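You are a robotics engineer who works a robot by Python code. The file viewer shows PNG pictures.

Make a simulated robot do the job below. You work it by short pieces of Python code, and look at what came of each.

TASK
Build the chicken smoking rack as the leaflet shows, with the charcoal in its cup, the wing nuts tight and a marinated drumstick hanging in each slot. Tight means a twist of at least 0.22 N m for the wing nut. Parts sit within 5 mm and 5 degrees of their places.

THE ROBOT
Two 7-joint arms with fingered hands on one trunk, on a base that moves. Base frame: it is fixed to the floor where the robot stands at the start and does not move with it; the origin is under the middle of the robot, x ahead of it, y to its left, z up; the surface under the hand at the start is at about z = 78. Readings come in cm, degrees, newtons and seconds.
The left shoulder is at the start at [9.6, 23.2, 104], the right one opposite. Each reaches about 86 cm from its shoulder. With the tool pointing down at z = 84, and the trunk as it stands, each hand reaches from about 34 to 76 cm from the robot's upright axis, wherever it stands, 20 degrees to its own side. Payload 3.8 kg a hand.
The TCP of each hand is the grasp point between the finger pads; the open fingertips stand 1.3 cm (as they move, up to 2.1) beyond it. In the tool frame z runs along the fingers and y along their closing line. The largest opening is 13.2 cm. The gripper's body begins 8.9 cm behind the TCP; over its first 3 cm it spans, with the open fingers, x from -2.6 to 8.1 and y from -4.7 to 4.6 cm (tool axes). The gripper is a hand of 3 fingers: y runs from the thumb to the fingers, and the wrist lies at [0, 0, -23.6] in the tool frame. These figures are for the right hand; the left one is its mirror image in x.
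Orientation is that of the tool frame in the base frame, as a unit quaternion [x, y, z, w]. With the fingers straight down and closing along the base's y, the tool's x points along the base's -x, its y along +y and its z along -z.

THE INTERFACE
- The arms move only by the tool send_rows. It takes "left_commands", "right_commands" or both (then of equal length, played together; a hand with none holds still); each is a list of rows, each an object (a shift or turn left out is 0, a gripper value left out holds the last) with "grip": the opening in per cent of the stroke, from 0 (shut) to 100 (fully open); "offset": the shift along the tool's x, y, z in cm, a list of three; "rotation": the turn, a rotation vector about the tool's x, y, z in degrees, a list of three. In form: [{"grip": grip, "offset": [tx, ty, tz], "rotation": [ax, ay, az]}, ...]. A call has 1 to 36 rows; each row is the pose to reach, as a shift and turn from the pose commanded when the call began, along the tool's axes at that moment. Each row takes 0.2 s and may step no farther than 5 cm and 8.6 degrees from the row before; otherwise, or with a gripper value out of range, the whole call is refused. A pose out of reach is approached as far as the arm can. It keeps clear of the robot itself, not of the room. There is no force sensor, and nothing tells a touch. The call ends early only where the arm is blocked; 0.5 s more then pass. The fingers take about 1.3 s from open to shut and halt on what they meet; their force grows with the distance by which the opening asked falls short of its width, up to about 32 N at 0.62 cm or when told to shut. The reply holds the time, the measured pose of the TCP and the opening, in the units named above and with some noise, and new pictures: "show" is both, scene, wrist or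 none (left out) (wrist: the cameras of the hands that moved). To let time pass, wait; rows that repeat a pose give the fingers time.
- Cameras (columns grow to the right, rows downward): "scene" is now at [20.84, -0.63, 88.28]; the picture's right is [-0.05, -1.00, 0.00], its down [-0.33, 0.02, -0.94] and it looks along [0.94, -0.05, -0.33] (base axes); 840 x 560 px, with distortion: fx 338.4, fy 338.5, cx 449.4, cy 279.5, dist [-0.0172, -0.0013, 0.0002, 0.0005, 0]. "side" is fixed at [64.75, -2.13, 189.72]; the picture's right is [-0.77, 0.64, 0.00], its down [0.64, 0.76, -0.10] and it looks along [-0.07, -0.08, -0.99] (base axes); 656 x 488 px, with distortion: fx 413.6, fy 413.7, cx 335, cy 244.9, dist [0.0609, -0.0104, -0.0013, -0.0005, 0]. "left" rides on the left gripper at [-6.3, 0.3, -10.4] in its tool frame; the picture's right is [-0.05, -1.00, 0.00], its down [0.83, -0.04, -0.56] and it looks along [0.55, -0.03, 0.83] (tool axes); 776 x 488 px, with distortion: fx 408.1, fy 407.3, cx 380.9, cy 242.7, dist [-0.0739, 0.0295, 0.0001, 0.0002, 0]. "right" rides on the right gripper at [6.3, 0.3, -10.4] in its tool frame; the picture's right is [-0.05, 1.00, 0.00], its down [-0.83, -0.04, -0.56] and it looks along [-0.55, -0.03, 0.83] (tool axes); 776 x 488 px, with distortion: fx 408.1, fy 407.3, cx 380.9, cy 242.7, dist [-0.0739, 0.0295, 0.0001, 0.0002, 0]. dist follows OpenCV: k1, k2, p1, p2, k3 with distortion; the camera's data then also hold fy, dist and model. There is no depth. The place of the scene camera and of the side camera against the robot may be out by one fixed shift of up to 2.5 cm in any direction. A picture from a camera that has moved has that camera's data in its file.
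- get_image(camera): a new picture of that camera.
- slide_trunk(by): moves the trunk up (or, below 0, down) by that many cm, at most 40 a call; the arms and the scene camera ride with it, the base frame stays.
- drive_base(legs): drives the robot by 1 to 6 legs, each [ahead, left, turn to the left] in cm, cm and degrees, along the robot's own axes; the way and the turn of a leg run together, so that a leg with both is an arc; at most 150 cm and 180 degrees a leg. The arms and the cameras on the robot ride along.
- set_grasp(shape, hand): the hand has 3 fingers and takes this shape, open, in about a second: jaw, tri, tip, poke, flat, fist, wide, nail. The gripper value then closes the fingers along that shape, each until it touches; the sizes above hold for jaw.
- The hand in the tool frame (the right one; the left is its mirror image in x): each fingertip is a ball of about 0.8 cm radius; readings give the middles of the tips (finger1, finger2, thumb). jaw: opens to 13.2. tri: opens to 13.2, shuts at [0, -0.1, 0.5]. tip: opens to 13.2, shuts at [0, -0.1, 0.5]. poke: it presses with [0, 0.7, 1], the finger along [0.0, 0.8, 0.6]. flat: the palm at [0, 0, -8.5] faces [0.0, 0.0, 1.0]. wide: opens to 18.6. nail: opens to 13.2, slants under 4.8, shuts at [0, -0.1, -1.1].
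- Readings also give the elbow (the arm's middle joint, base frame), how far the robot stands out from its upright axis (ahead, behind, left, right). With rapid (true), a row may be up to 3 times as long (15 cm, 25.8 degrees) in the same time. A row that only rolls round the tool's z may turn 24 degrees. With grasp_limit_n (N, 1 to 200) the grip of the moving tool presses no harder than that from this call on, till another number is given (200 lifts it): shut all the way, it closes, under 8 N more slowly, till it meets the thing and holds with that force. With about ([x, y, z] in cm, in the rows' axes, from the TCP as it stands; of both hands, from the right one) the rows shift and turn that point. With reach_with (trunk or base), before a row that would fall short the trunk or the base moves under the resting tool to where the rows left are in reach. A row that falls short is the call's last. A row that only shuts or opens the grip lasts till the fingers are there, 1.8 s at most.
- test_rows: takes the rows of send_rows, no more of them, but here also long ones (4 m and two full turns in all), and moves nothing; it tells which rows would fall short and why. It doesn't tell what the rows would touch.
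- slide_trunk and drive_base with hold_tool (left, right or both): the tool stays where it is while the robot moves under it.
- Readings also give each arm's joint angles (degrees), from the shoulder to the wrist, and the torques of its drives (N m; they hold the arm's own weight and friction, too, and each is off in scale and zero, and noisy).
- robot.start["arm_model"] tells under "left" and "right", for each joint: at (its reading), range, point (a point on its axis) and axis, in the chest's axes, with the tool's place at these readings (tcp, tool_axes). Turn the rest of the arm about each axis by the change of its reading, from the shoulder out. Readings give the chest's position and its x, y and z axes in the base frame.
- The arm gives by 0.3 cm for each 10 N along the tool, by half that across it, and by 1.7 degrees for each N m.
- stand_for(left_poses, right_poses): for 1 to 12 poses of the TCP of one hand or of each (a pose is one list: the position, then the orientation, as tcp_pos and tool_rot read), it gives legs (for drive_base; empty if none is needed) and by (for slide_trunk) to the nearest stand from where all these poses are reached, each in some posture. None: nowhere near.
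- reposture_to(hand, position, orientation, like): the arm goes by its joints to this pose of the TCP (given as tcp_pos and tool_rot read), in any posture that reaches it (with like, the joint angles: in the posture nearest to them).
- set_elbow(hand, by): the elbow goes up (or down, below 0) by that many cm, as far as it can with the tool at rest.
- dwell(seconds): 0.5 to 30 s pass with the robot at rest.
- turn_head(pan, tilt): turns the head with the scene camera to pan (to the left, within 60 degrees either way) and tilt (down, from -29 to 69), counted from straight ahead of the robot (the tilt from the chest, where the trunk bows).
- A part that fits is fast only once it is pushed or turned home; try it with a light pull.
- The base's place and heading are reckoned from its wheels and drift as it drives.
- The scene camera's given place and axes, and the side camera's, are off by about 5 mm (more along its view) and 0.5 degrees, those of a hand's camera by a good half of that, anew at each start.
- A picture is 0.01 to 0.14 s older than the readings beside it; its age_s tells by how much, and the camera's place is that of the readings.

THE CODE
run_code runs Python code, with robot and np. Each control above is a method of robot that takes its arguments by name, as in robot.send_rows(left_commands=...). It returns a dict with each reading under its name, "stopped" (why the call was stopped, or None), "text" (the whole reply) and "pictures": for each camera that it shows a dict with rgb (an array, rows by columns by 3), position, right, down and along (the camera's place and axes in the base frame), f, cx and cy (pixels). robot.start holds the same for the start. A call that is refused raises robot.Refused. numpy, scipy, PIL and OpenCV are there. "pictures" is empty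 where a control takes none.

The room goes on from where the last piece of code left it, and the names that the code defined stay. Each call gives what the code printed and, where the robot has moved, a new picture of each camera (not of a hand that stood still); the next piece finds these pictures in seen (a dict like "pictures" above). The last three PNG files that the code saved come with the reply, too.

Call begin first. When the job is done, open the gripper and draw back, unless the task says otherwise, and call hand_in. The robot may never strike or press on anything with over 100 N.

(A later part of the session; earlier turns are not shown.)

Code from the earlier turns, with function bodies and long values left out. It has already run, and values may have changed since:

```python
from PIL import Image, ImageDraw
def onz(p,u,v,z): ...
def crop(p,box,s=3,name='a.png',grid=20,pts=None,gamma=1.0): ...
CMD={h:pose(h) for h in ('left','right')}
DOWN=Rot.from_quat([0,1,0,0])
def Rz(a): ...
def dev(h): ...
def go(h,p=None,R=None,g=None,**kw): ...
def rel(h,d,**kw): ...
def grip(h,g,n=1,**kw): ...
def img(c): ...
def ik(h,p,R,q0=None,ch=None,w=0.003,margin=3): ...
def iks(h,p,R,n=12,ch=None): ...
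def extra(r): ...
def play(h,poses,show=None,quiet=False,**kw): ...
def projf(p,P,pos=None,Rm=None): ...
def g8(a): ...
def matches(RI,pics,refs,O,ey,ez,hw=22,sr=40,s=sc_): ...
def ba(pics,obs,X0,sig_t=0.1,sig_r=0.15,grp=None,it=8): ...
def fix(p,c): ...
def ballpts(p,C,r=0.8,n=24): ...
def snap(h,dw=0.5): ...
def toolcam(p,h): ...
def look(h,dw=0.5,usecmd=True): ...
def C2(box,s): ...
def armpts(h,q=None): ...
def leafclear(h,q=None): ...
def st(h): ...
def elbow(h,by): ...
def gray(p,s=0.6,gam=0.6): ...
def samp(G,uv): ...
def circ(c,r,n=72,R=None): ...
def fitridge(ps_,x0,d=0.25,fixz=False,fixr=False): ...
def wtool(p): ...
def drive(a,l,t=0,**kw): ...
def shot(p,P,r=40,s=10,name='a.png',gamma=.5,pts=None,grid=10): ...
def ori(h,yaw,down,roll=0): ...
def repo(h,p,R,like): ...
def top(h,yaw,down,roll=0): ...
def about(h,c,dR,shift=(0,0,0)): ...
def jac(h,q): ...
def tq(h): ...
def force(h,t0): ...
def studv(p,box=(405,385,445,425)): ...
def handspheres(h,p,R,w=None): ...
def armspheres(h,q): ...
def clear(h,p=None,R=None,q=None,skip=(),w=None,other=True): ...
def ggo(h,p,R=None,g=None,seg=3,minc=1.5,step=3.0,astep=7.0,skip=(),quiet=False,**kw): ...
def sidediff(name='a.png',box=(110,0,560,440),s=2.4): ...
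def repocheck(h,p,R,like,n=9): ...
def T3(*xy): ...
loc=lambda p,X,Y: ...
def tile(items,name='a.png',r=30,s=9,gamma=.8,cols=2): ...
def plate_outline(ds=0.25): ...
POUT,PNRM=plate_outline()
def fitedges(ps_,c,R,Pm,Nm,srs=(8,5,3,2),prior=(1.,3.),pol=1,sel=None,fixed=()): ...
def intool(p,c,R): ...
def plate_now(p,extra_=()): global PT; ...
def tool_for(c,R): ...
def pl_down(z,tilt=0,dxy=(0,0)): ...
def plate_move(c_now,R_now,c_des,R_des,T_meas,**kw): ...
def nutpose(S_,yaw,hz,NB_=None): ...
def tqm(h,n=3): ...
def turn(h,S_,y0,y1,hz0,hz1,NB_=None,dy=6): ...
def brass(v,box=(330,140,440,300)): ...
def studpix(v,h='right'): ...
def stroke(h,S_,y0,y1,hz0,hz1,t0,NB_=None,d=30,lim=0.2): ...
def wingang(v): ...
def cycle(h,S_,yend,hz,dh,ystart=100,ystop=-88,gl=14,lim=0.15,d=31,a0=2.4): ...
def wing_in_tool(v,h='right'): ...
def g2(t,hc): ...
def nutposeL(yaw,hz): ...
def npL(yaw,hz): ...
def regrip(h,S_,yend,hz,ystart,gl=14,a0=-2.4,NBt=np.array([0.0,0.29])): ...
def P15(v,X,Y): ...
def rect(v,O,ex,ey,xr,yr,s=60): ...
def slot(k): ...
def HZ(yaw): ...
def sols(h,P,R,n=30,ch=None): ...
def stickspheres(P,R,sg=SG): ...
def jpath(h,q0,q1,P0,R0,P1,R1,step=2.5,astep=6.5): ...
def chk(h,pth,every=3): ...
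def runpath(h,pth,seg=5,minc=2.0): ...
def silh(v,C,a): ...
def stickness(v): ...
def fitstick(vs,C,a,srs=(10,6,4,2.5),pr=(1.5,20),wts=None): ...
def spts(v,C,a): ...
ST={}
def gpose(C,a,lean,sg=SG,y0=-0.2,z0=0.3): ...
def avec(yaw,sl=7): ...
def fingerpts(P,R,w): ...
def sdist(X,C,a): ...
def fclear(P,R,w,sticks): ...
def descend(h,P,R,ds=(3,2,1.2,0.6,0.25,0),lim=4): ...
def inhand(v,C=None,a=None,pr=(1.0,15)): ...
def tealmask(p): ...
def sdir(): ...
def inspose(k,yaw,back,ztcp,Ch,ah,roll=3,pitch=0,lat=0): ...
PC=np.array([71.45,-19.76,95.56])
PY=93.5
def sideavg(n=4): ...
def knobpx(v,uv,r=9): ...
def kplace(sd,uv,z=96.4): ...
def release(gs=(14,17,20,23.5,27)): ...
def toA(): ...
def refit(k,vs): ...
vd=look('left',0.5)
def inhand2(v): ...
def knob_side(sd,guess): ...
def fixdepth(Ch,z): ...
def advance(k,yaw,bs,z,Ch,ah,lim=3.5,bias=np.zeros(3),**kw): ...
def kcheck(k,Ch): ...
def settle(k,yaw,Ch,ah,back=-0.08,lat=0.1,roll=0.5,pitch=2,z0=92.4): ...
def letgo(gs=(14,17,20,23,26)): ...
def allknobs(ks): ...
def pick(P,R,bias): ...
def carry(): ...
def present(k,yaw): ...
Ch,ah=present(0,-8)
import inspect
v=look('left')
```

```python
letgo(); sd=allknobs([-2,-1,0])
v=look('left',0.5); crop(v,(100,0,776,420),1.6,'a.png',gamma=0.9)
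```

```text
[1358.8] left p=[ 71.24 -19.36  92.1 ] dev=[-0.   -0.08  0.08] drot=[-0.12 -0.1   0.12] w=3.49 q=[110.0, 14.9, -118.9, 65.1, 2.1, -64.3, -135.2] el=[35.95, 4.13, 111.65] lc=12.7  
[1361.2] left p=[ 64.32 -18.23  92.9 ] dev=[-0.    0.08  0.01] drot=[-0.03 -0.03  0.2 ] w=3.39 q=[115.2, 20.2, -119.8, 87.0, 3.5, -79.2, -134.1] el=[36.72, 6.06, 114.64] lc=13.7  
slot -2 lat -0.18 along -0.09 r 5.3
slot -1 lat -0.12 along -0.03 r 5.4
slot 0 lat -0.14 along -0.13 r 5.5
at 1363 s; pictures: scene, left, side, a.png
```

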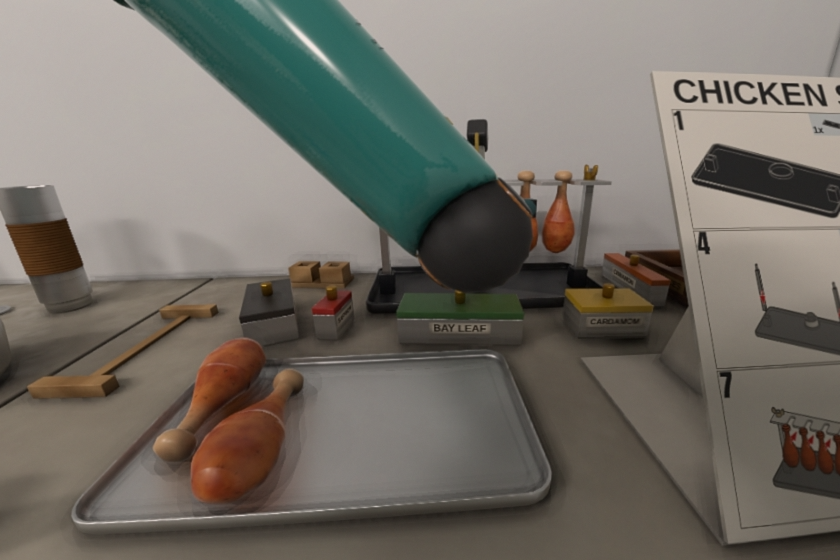

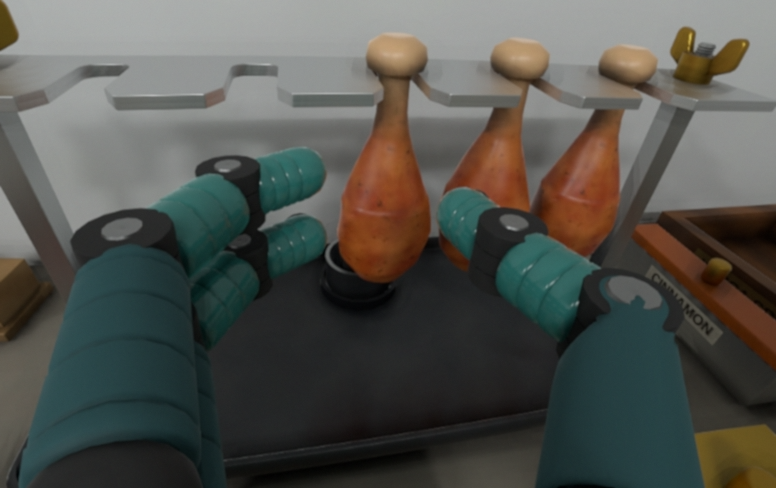

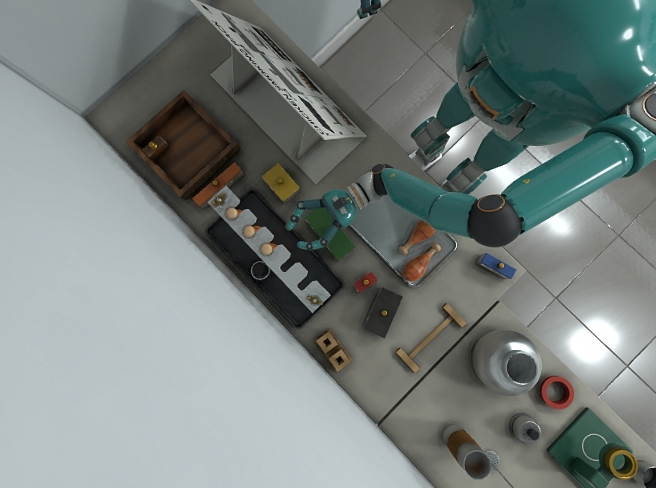

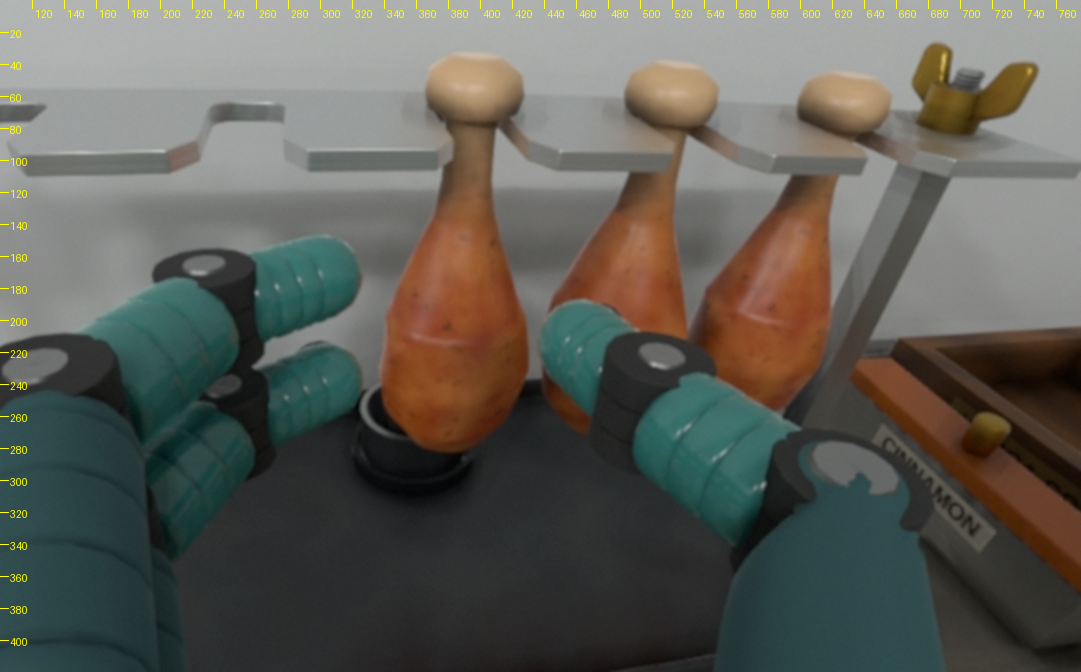

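```python
ggo('left',(61,-19,95),Rz(-15)*HZ(0),skip=('clutter',),minc=1.0)
toA(); elbow('left',8)
v1=look('left',0.5); vs_=robot.get_image(camera='scene')['pictures']['scene']
print({k:(np.round(v[0],2),np.round(v[1],2)) for k,v in ST.items()})
crop(v1,(0,0,776,488),1.4,'a.png',gamma=0.8)
```

```text
[1363.6] left p=[ 61.05 -18.99  95.03] dev=[0.05 0.01 0.03] drot=[0.01 0.08 0.22] w=3.43 q=[118.0, 23.6, -121.7, 97.0, -3.3, -82.3, -132.0] el=[36.48, 7.51, 116.93] lc=15.7  
     min clearance (3.3, 'plate')
[106.  51. -89. 115.  41. -93. -85.] clutter 6.5
[ 102.   52.  -60.  110.   96. -100.   -4.] clutter 13.1
[1373.2] left p=[41.05 -4.08 97.89] dev=[ 0.05 -0.08 -0.11] drot=[ 0.35 -0.22 -0.1 ] w=3.42 q=[120.0, 57.3, -83.3, 110.5, 106.0, -84.2, -7.6] el=[32.17, 24.36, 123.94] lc=25.2  
{5: (array([ 37.69, -16.15,  79.68]), array([0.99, 0.05, 0.12])), 4: (array([48.72, -9.94, 79.75]), array([-0.99, -0.07,  0.11])), 3: (array([37.22, -5.16, 79.75]), array([0.99, 0.08, 0.11])), 2: (array([46.51,  0.94, 79.75]), array([-0.99, -0.07,  0.11])), 1: (array([37.69,  5.87, 79.75]), array([0.99, 0.05, 0.11]))}
at 1374 s; pictures: scene, left, side, a.png
```

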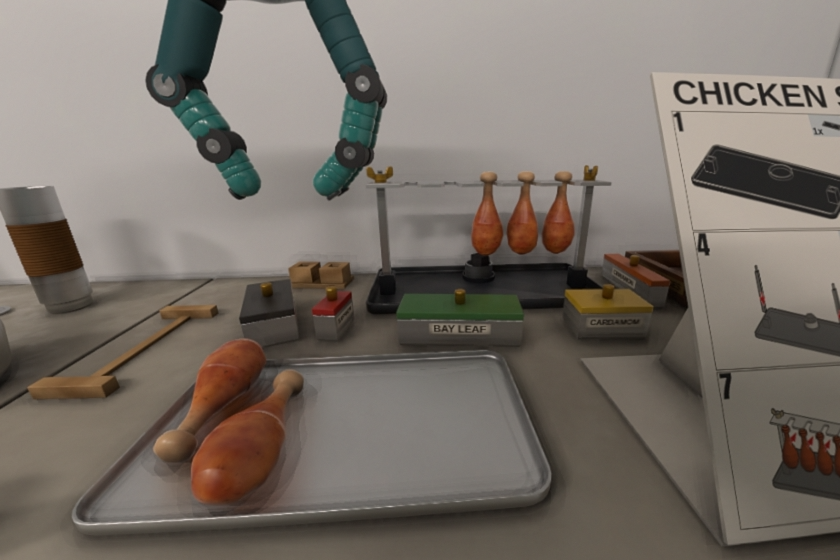

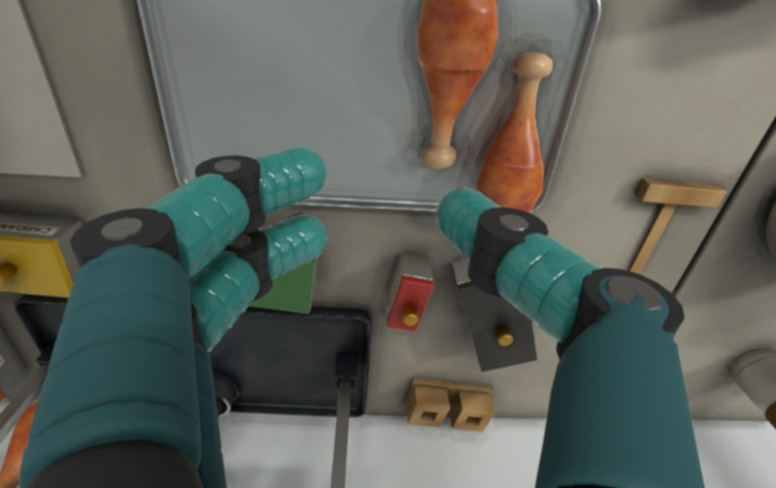

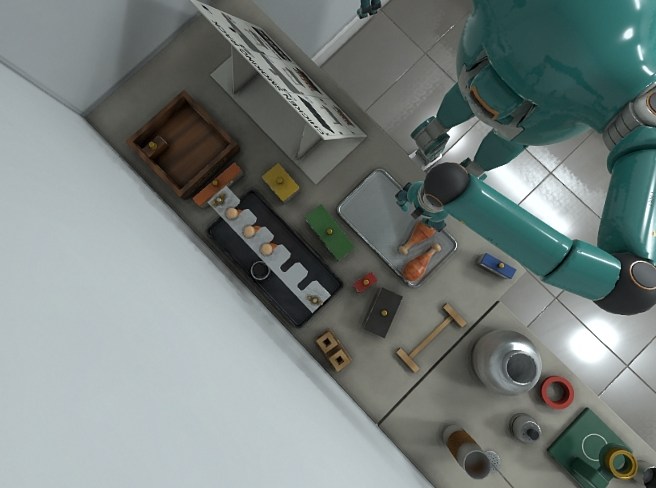

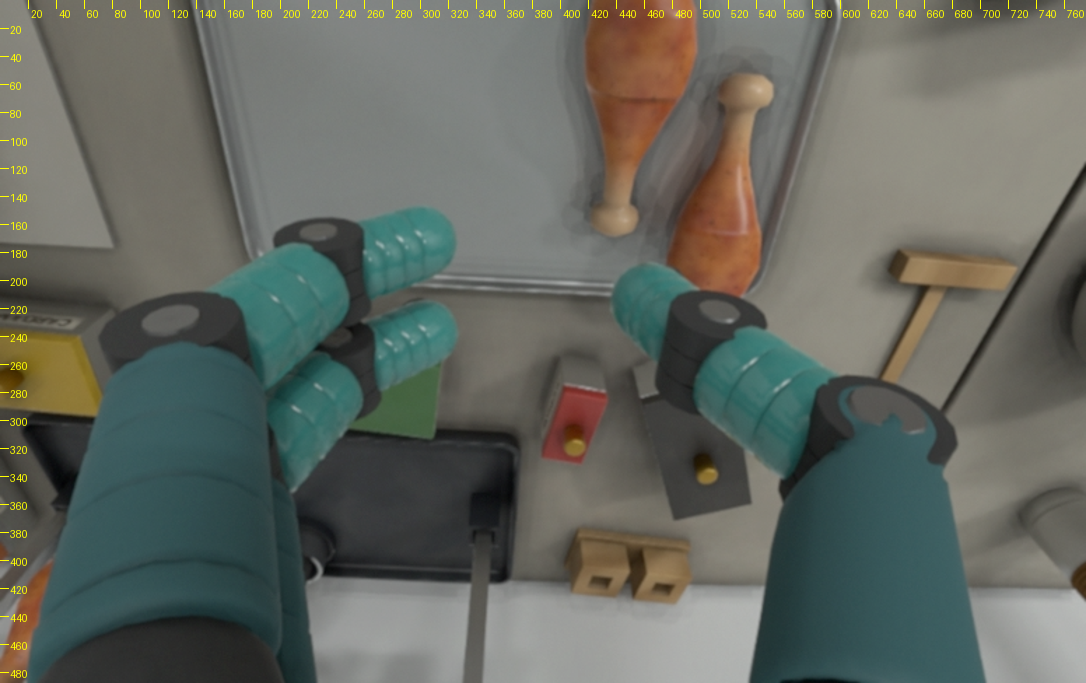

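```python
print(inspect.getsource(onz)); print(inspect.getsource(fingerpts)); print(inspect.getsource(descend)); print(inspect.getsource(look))
k2=onz(v1,(439,156),79.75); m2=onz(v1,(458,20),80.6); k1=onz(v1,(533,66),79.75); m1=onz(v1,(511,180),80.6)
print(k2,m2,k1,m1)
for k,(kn,m) in {2:(k2,m2),1:(k1,m1)}.items():
    d=m-kn; ST[k]=(kn,avec(np.degrees(np.arctan2(d[1],d[0])),6.2)); print(k,np.degrees(np.arctan2(d[1],d[0])))
    ST[k]=refit(k,[v1])
for k in (3,4,5): ST.pop(k,None)
crop(v1,(380,0,640,260),3.5,'a.png',gamma=0.8,pts=np.vstack([spts(v1,*ST[k]) for k in (1,2)]))
```

```text
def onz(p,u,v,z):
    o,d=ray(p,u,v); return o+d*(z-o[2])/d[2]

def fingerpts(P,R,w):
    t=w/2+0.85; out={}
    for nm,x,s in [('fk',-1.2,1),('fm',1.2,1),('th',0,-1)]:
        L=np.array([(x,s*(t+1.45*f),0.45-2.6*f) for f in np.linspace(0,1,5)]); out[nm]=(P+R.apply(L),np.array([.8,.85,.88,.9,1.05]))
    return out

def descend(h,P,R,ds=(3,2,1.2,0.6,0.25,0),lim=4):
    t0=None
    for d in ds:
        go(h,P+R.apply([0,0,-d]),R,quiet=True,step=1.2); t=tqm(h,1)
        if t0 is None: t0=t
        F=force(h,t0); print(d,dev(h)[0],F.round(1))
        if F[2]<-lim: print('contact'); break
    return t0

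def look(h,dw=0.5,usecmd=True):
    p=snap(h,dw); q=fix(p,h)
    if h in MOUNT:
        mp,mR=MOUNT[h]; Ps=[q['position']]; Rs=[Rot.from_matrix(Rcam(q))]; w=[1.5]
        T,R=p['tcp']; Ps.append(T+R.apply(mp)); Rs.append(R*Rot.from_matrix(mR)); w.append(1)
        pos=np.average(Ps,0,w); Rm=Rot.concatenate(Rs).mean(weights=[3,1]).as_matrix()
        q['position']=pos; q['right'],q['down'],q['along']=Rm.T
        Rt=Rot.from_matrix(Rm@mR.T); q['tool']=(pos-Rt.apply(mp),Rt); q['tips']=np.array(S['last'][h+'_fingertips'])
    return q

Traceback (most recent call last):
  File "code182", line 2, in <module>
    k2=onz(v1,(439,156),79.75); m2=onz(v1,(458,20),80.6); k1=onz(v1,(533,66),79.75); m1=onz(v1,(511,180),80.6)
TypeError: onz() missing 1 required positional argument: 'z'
at 1374 s; pictures: none, as the robot has not moved
```

```python
k2=onz(v1,439,156,79.75); m2=onz(v1,458,20,80.6); k1=onz(v1,533,66,79.75); m1=onz(v1,511,180,80.6)
print(k2,m2,k1,m1)
for k,(kn,m) in {2:(k2,m2),1:(k1,m1)}.items():
    d=m-kn; ST[k]=(kn,avec(np.degrees(np.arctan2(d[1],d[0])),6.2)); print(k,np.degrees(np.arctan2(d[1],d[0])))
    ST[k]=refit(k,[v1])
for k in (3,4,5): ST.pop(k,None)
crop(v1,(380,0,640,260),3.5,'a.png',gamma=0.8,pts=np.vstack([spts(v1,*ST[k]) for k in (1,2)]))
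for k in (1,2):
  for lean in (0,10,20):
    print(k,lean); fclear(*gpose(*ST[k],lean,y0=-0.2,z0=0.4),3.3,ST)
```

```text
[45.68  1.03 79.75] [36.41  0.28 80.6 ] [38.51  6.08 79.75] [46.55  6.69 80.6 ]
2 -175.34321293884437
2 [45.32  0.8  80.79] [45.68  1.03 79.75] [-0.99 -0.08  0.14] ([75], 0.51)
1 4.308436888895673
1 [38.21  5.55 81.  ] [38.51  6.08 79.75] [0.99 0.11 0.  ] ([80], 0.8)
1 0
   fk [41.48  3.18 80.95] {2: 0.29, 1: 1.14}
   fm [43.87  3.44 80.95] {2: 0.67, 1: 0.24}
   th [42.14  8.28 80.95] {2: 5.95, 1: 0.33}
1 10
   fk [41.47  3.23 80.48] {2: -0.33, 1: 1.14}
   fm [43.86  3.49 80.48] {2: 0.23, 1: 0.24}
   th [42.15  8.26 81.35] {2: 5.91, 1: 0.33}
1 20
   fk [41.46  3.36 80.03] {2: -1.02, 1: 1.14}
   fm [43.85  3.62 80.03] {2: -0.48, 1: 0.24}
   th [42.16  8.16 81.74] {2: 5.82, 1: 0.33}
2 0
   fk [42.14  3.25 81.16] {2: 1.14, 1: 0.52}
   fm [39.77  3.06 81.49] {2: 0.24, 1: 0.82}
   th [41.35 -1.83 81.32] {2: 0.33, 1: 5.97}
2 10
   fk [42.21  3.23 81.62] {2: 1.14, 1: 0.9}
   fm [39.84  3.04 81.95] {2: 0.24, 1: 1.1}
   th [41.29 -1.79 80.93] {2: 0.33, 1: 5.91}
2 20
   fk [42.28  3.12 82.08] {2: 1.14, 1: 1.18}
   fm [39.91  2.93 82.41] {2: 0.24, 1: 1.38}
   th [41.23 -1.68 80.55] {2: 0.33, 1: 5.8}
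at 1374 s; pictures: a.png
```

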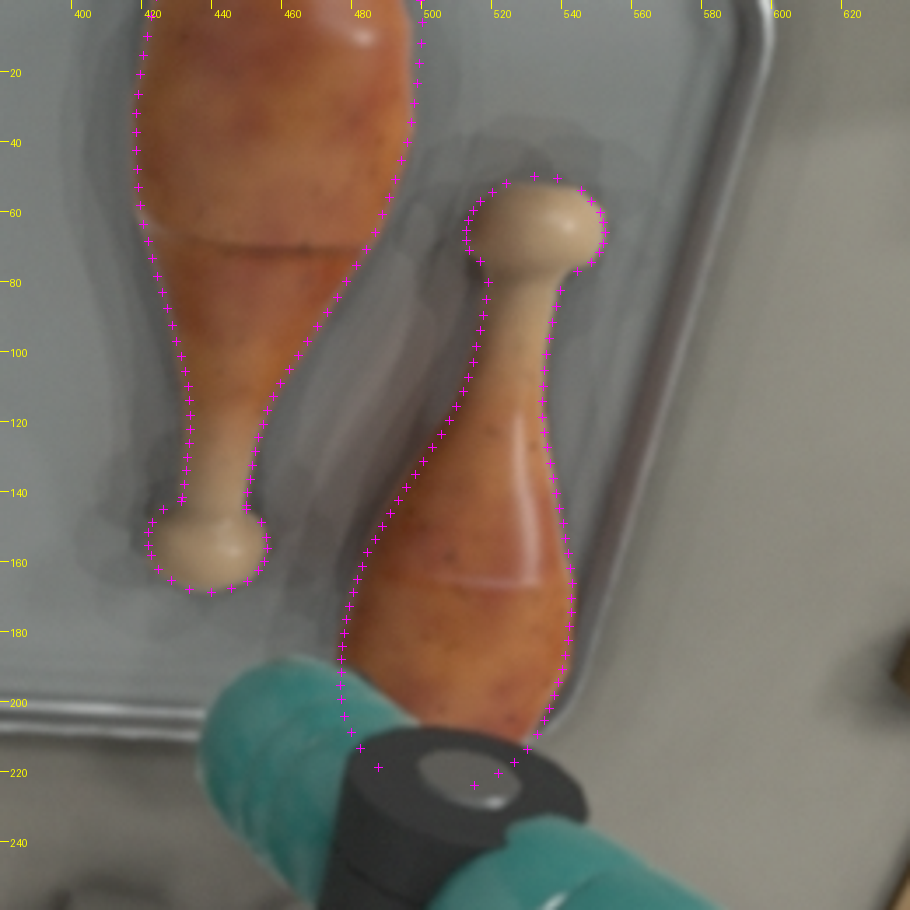

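```python
ST[2]=(k2,avec(184.6,6.2)); ST[1]=(k1,avec(4.3,6.2))
ggo('left',(44,-7,96),Rz(270)*DOWN,g=24.5,skip=('clutter',))
v2=look('left',0.6)
for k in (2,1):
    print(k,*[np.round(x,2) if not isinstance(x,tuple) else x for x in fitstick([v1,v2],*ST[k],srs=(12,8,5,3),pr=(3,20))])
crop(v2,(150,0,650,350),2,'a.png',gamma=0.8,pts=np.vstack([spts(v2,*ST[k]) for k in (1,2)]))
```

```text
[1378.4] left p=[44.05 -7.06 96.  ] dev=[ 0.05 -0.06  0.  ] drot=[ 0.08 -0.08  0.08] w=3.27 q=[123.9, 50.4, -92.5, 101.2, 108.1, -77.6, 74.2] el=[33.39, 20.53, 124.93] lc=21.4  
     min clearance (11.8, 'leaflet')
2 [45.63  0.96 79.66] [-0.99 -0.08  0.12] ([76, 62], 1.0)
1 [38.29  5.95 79.81] [0.99 0.1  0.05] ([82, 81], 0.74)
at 1379 s; pictures: scene, left, side, a.png
```

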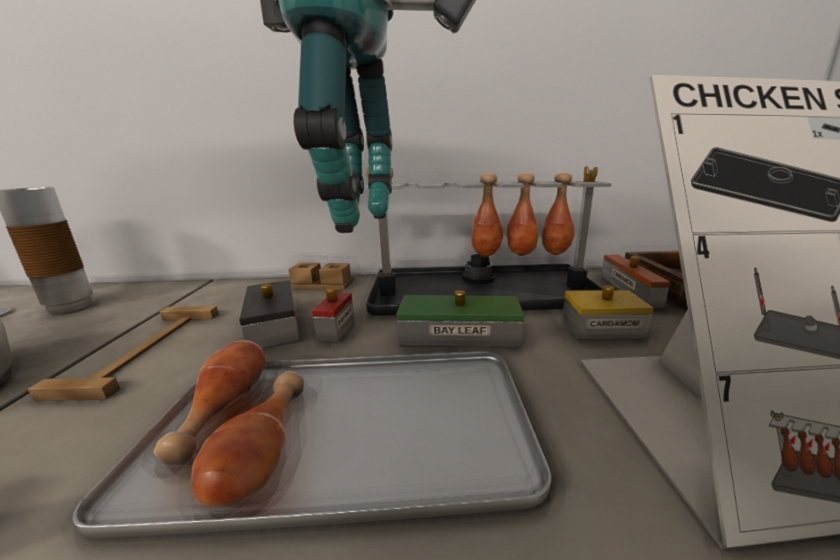

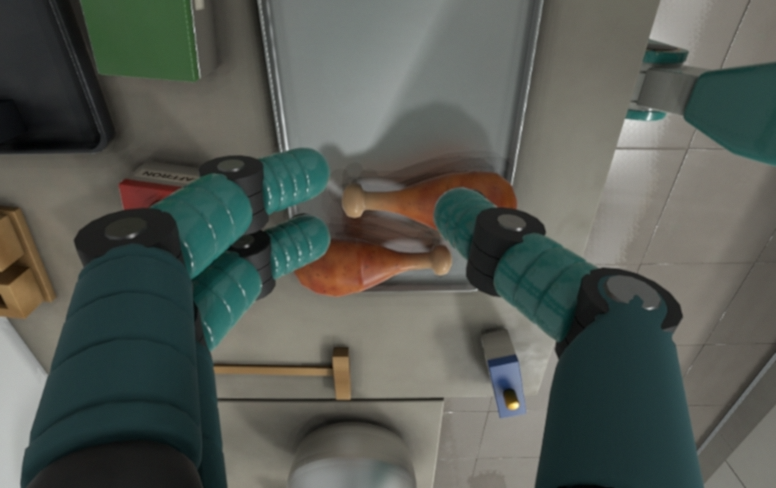

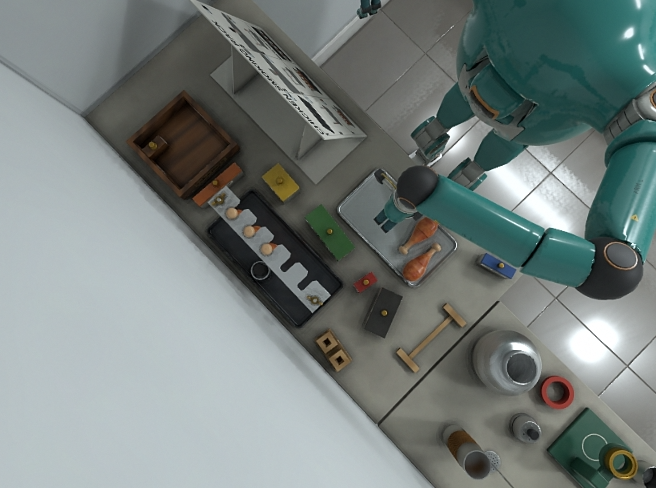

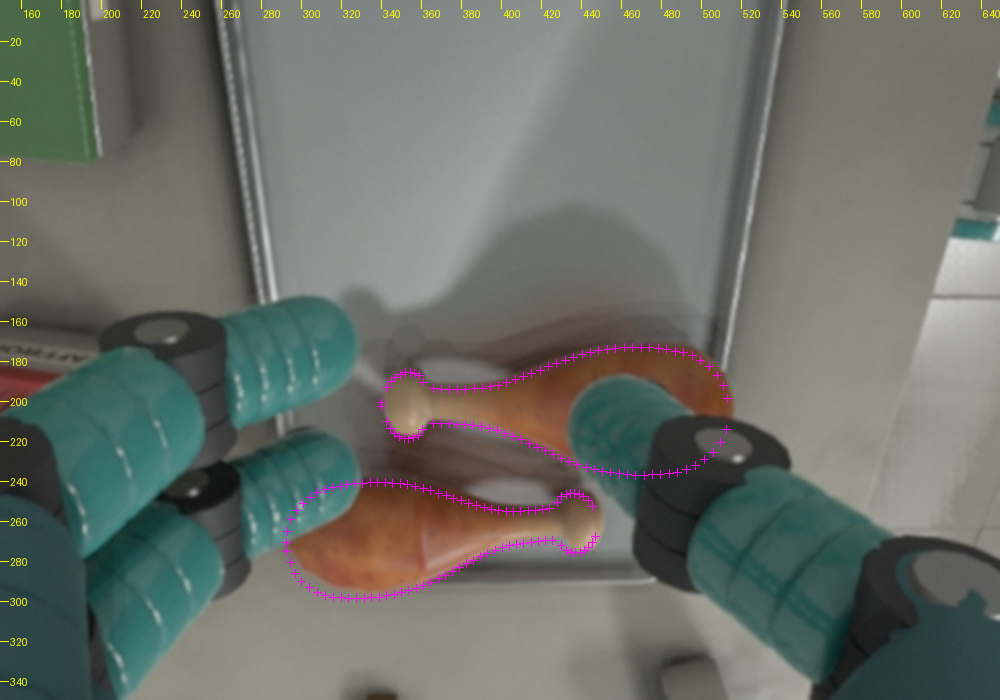

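```python
for k in (2,1): ST[k]=refit(k,[v1,v2])
P,R=gpose(*ST[2],20,y0=-0.2,z0=0.4); print(P.round(2)); fclear(P,R,3.3,ST)
ggo('left',P+R.apply([0,0,-10]),R,skip=('clutter',))
go('left',P+R.apply([0,0,-4.5]),R,step=1.5)
v3=look('left',0.6)
for k in (2,1): ST[k]=refit(k,[v1,v2,v3,v3])
crop(v3,(150,0,650,420),2,'a.png',gamma=0.8,pts=np.vstack([spts(v3,*ST[k]) for k in (1,2)]))
```

```text
2 [45.63  0.95 79.68] [45.68  1.03 79.75] [-0.99 -0.07  0.12] ([76, 62], 1.02)
1 [38.29  5.96 79.79] [38.51  6.08 79.75] [0.99 0.09 0.05] ([82, 82], 0.72)
[41.52  0.69 80.62]
   fk [42.57  3.28 80.9 ] {2: 1.14, 1: 1.21}
   fm [40.2   3.11 81.19] {2: 0.24, 1: 1.67}
   th [41.53 -1.51 79.35] {2: 0.33, 1: 6.02}
[1384.0] left p=[42.91 -2.6  90.04] dev=[0.01 0.03 0.09] drot=[ 0.1  -0.13 -0.2 ] w=3.27 q=[129.2, 38.6, -110.4, 93.2, 114.6, -82.5, 163.6] el=[34.56, 13.72, 125.36] lc=14.5  
     min clearance (11.7, 'leaflet')
[1385.2] left p=[42.27 -0.8  84.74] dev=[ 0.13  0.   -0.08] drot=[-0.13 -0.02 -0.17] w=3.27 q=[124.2, 39.1, -112.8, 95.6, 109.6, -77.5, 165.4] el=[35.44, 14.5, 122.56] lc=15.2  
2 [45.72  0.85 79.79] [45.63  0.95 79.68] [-0.99 -0.06  0.09] ([67, 65, 71, 71], 0.99)
1 [38.21  6.   79.61] [38.29  5.96 79.79] [0.99 0.08 0.08] ([77, 85, 38, 38], 0.89)
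at 1386 s; pictures: scene, left, side, a.png
```

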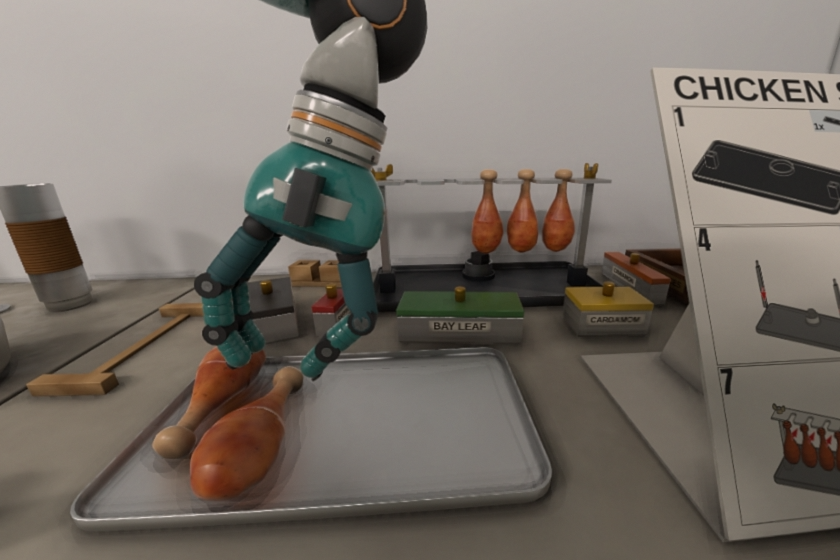

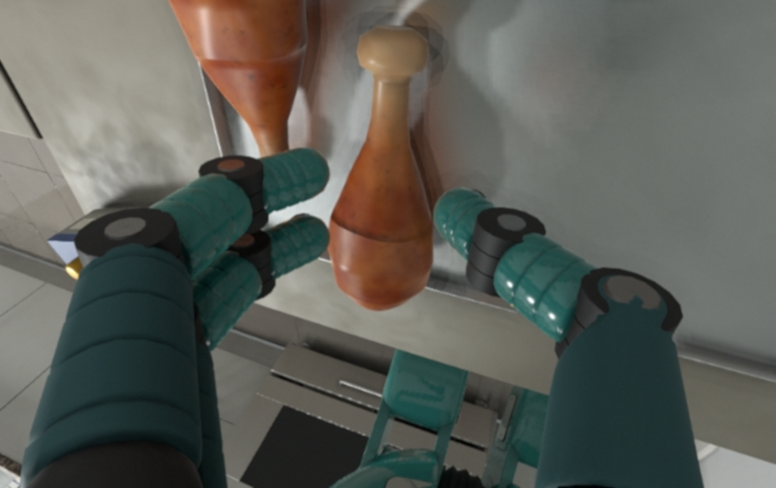

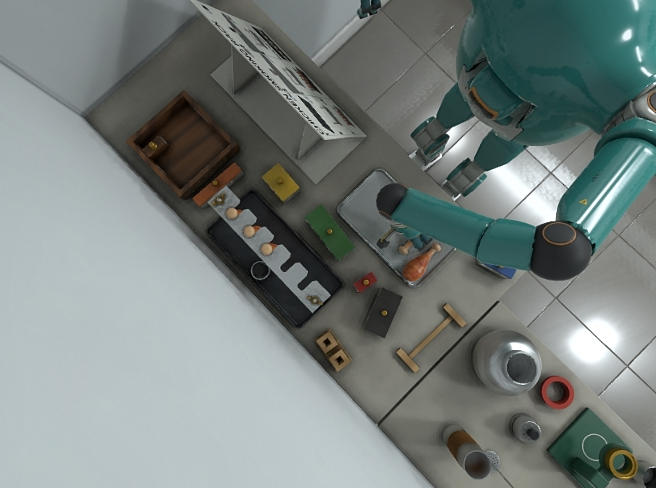

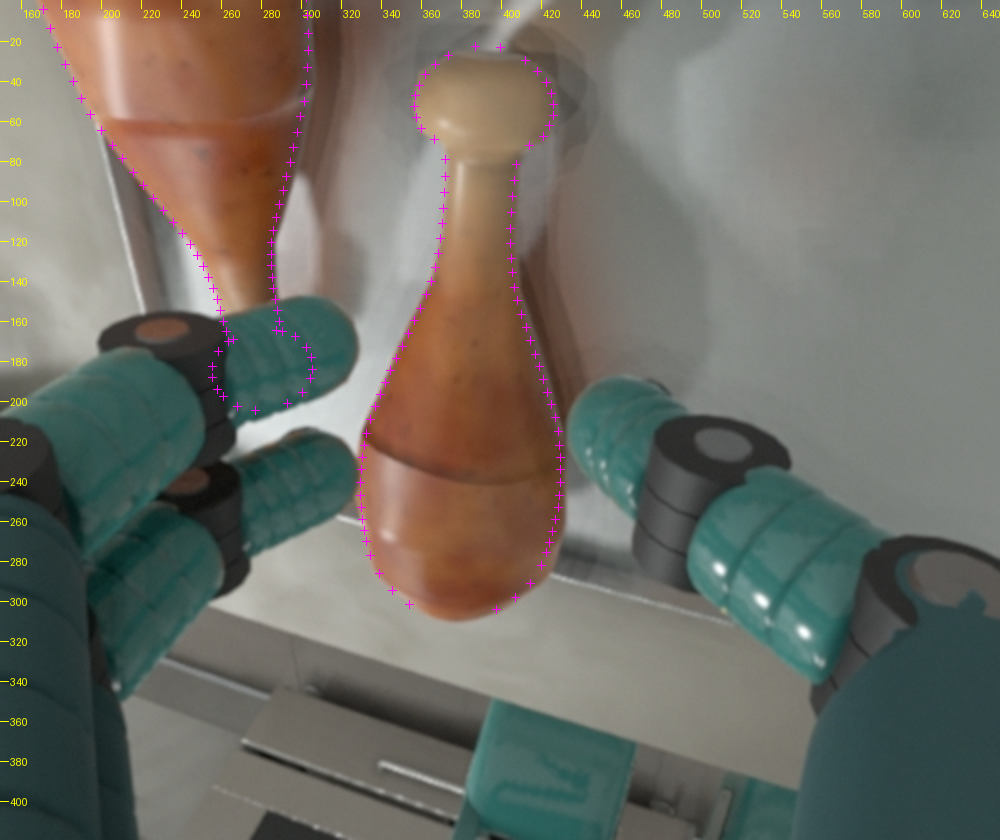

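```python
P,R=gpose(ST[2][0],avec(np.degrees(np.arctan2(ST[2][1][1],ST[2][1][0])),6.2),16,y0=-0.2,z0=0.35); print(P.round(2)); fclear(P,R,3.3,ST)
go('left',P+R.apply([0,0,-4]),R,step=1.5)
pick(P,R,np.array([0.0,0.08,0.0]))
```

```text
[41.59  0.68 80.63]
   fk [42.65  3.28 80.76] {2: 1.15, 1: 1.11}
   fm [40.27  3.13 81.02] {2: 0.27, 1: 1.78}
   th [41.61 -1.6  79.52] {2: 0.31, 1: 6.02}
[1386.5] left p=[42.13 -0.46 84.52] dev=[ 0.06 -0.07  0.07] drot=[0.1  0.12 0.06] w=3.27 q=[123.7, 42.6, -112.2, 98.9, 108.1, -74.0, 165.4] el=[35.48, 16.81, 122.65] lc=17.0  
2.5 [0.03 0.09 0.11] [0. 0. 0.]
1.2 [-0.01  0.03  0.07] [-0.6 -0.6 -0.3]
0.5 [ 0.06 -0.22  0.03] [-0.3  0.2 -0. ]
0.2 [ 0.08 -0.19 -0.09] [-0.3 -0.1 -0.6]
0 [0.08 0.01 0.01] [-0.   0.1 -0.7]
[1398.7] left p=[41.67  0.77 80.62] dev=[ 0.08  0.01 -0.01] drot=[0.22 0.11 0.17] w=1.67 q=[119.4, 41.6, -114.8, 98.8, 104.4, -69.9, 166.4] el=[35.73, 16.68, 120.75] lc=18.3  
[[-1.23, 1.11, 0.44], [1.19, 1.84, 0.52], [-0.01, -1.69, 0.31]]
[1401.2] left p=[41.56  0.57 83.  ] dev=[-0.03 -0.19 -0.13] drot=[0.1  0.12 0.06] w=1.65 q=[121.7, 43.4, -113.4, 100.5, 105.9, -72.1, 166.3] el=[35.32, 17.52, 122.26] lc=18.2  
[[-1.22, 1.01, 0.54], [1.22, 1.6, 0.55], [-0.01, -1.69, 0.31]]
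at 1402 s; pictures: scene, left, side, a.png
```

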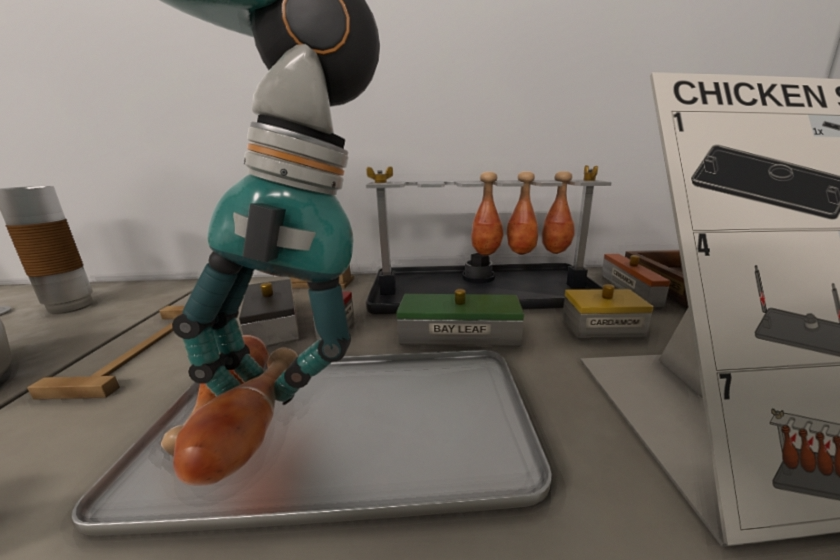

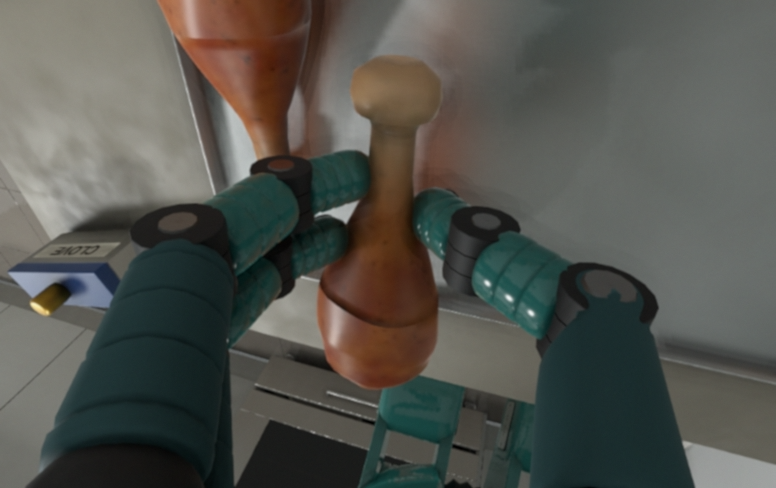

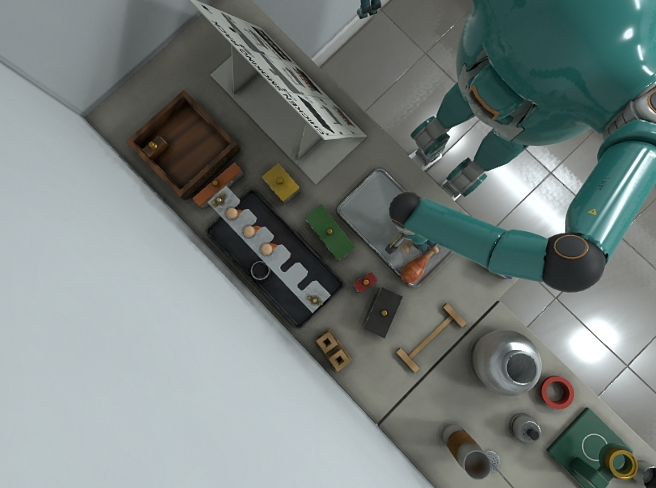

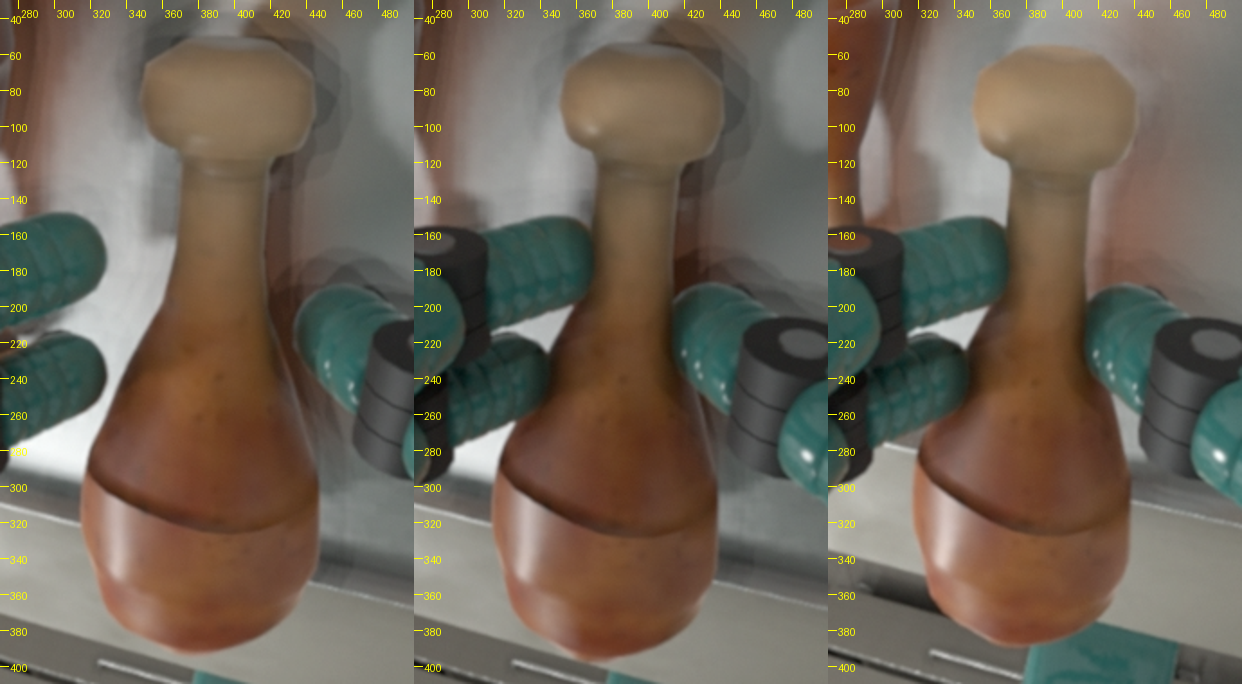

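```python
vh=look('left',1.0); print(vh['tips'].round(2).tolist())
Ch,ah,i=inhand2(vh); print(Ch,ah,i); print(fixdepth(Ch,Ch[2]-0.7))
```

```text
[[-1.22, 1.01, 0.54], [1.22, 1.6, 0.55], [-0.01, -1.69, 0.31]]
knob box 351 56 101 [-3.82 -0.32 -0.74]
[-3.81 -0.26  0.45] [1.   0.01 0.07] ([52], 0.66)
(array([-3.96, -0.22, -0.25]), array([0.98, 0.  , 0.19]))
at 1403 s; pictures: scene, side
```

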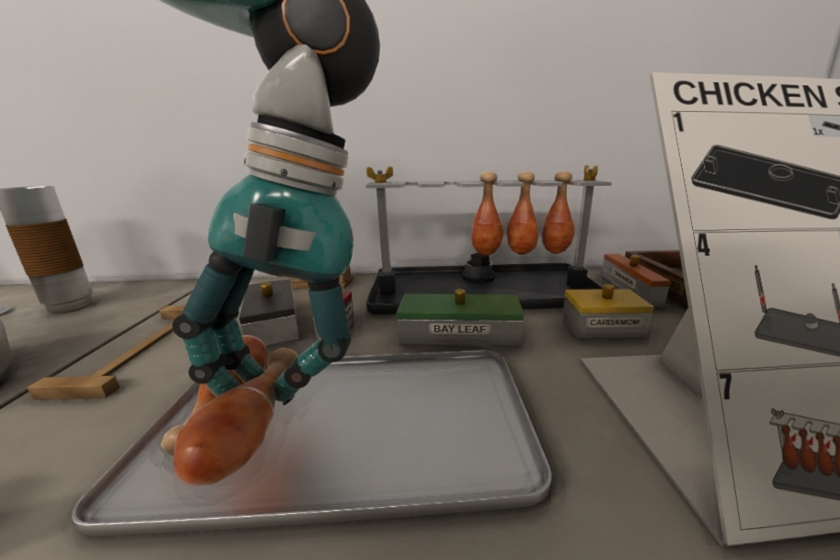

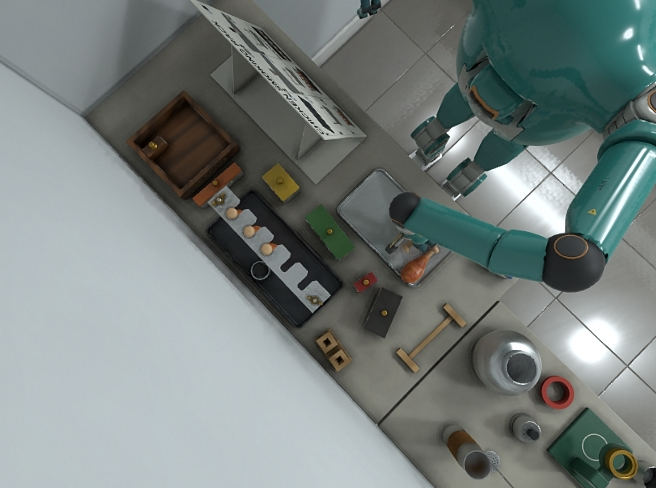

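```python
P0,R0=CMD['left']; Pn=P0+[1.2,-4,0]
go('left',Pn,R0,step=1.0)
t0=tqm('left',2)
for dz in (1.5,2.0,2.2,2.35,2.5):
    go('left',Pn-[0,0,dz],R0,step=0.5,quiet=True); tqm('left',1); F=force('left',t0); print(dz,dev('left')[0],F.round(1))
    if F[2]<-1.5: break
va=look('left')
release((13,16,19,22,25))
rel('left',[0,0,0.0],quiet=True)
vb=look('left',0.5)
ims=[np.array(crop(w,(270,30,500,410),1.8,'tmp_.jpg',gamma=0.8)) for w in [va,vb]]
Image.fromarray(np.hstack(ims)).save('a.png')
```

```text
[1404.0] left p=[42.82 -3.2  83.04] dev=[ 0.03  0.04 -0.09] drot=[0.1  0.01 0.04] w=1.65 q=[121.0, 36.6, -111.8, 92.8, 108.6, -73.6, 165.3] el=[35.57, 13.86, 121.24] lc=14.0  
1.5 [ 0.04 -0.09  0.03] [-0.2  0.1  0.6]
2.0 [-0.12 -0.09 -0.04] [ 0.1 -0.1  0.3]
2.2 [-0.11 -0.14  0.06] [-0.4 -0.5 -0.2]
2.35 [ 0.04 -0.02  0.05] [-0.5  0.1 -0. ]
2.5 [ 0.03 -0.06  0.09] [-1.1 -1.2 -1.4]
[1413.1] left p=[42.8  -3.31 80.71] dev=[ 0.01 -0.07  0.08] drot=[0.1  0.12 0.06] w=3.29 q=[118.6, 35.0, -112.4, 91.3, 106.9, -72.0, 165.7] el=[36.14, 13.36, 119.93] lc=14.0  
at 1414 s; pictures: scene, left, side, a.png
```

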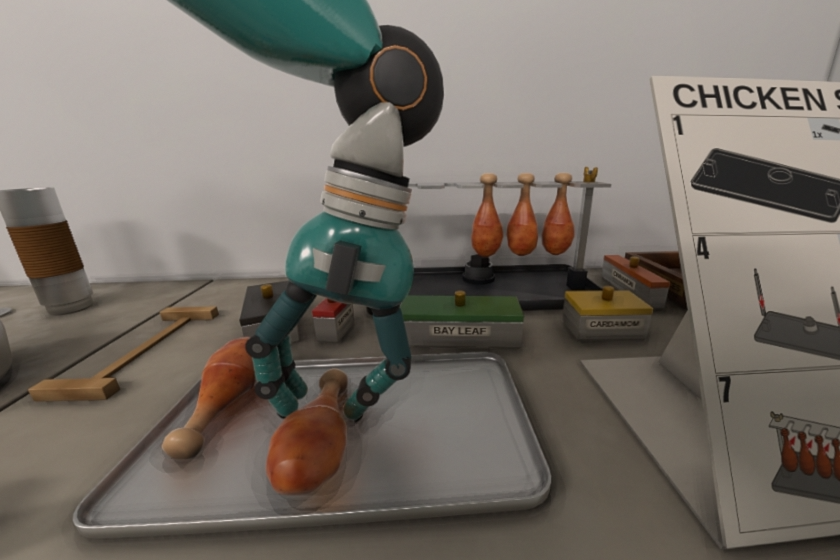

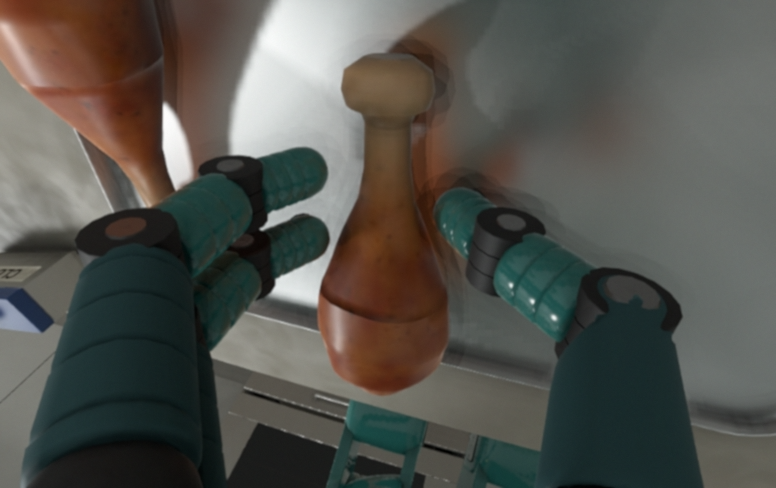

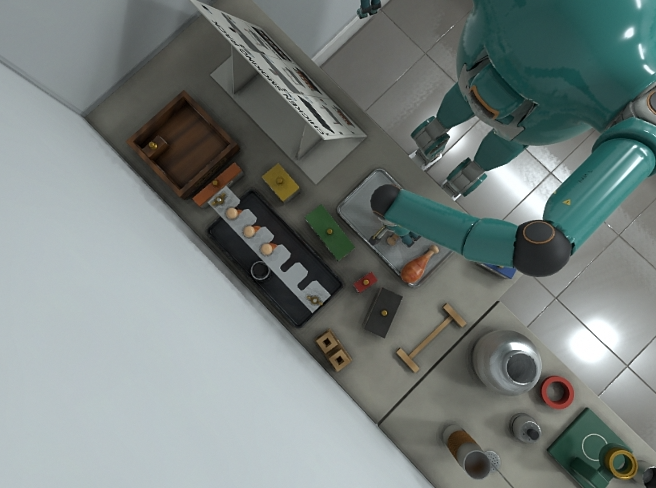

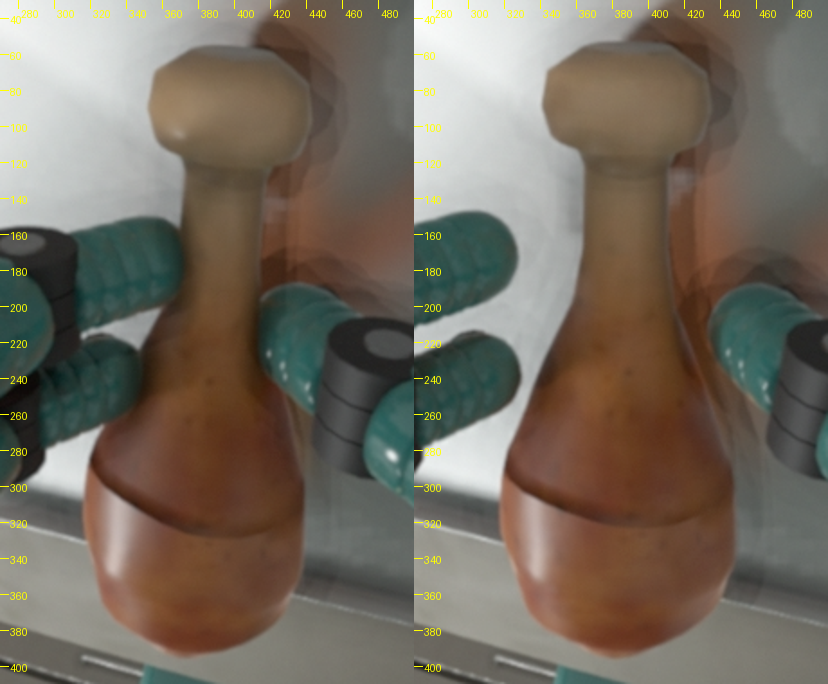

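```python
P,R=CMD['left']; go('left',P+R.apply([0.5,0.1,0]),R,step=0.3)
va=look('left',0.2)
grip('left',0,grasp_limit_n=7,quiet=True); grip('left',0,n=2,quiet=True); grip('left',0,n=2,grasp_limit_n=22)
vb=look('left'); print(vb['tips'].round(2).tolist())
go('left',CMD['left'][0]+[0,0,2.5],step=0.6)
vd=look('left',0.5); print(vd['tips'].round(2).tolist())
ims=[np.array(crop(w,(270,30,500,410),1.8,'tmp_.jpg',gamma=0.8)) for w in [va,vb,vd]]
Image.fromarray(np.hstack(ims)).save('a.png')
print(inhand2(vd))
```

```text
[1414.8] left p=[42.27 -3.18 80.75] dev=[-0.02 -0.01  0.04] drot=[0.1  0.12 0.06] w=3.29 q=[118.7, 35.4, -112.5, 92.7, 106.6, -71.7, 166.6] el=[36.05, 13.88, 119.59] lc=14.2  
Traceback (most recent call last):
  File "code189", line 2, in <module>
    va=look('left',0.2)
  File "code23", line 3, in look
    p=snap(h,dw); q=fix(p,h)
  File "code21", line 3, in snap
    if dw: upd(robot.dwell(seconds=dw))
               ~~~~~~~~~~~^^^^^^^^^^^^
Refused: 0.2 is not a number from 0.5 to 30
at 1415 s; pictures: scene, left, side
```

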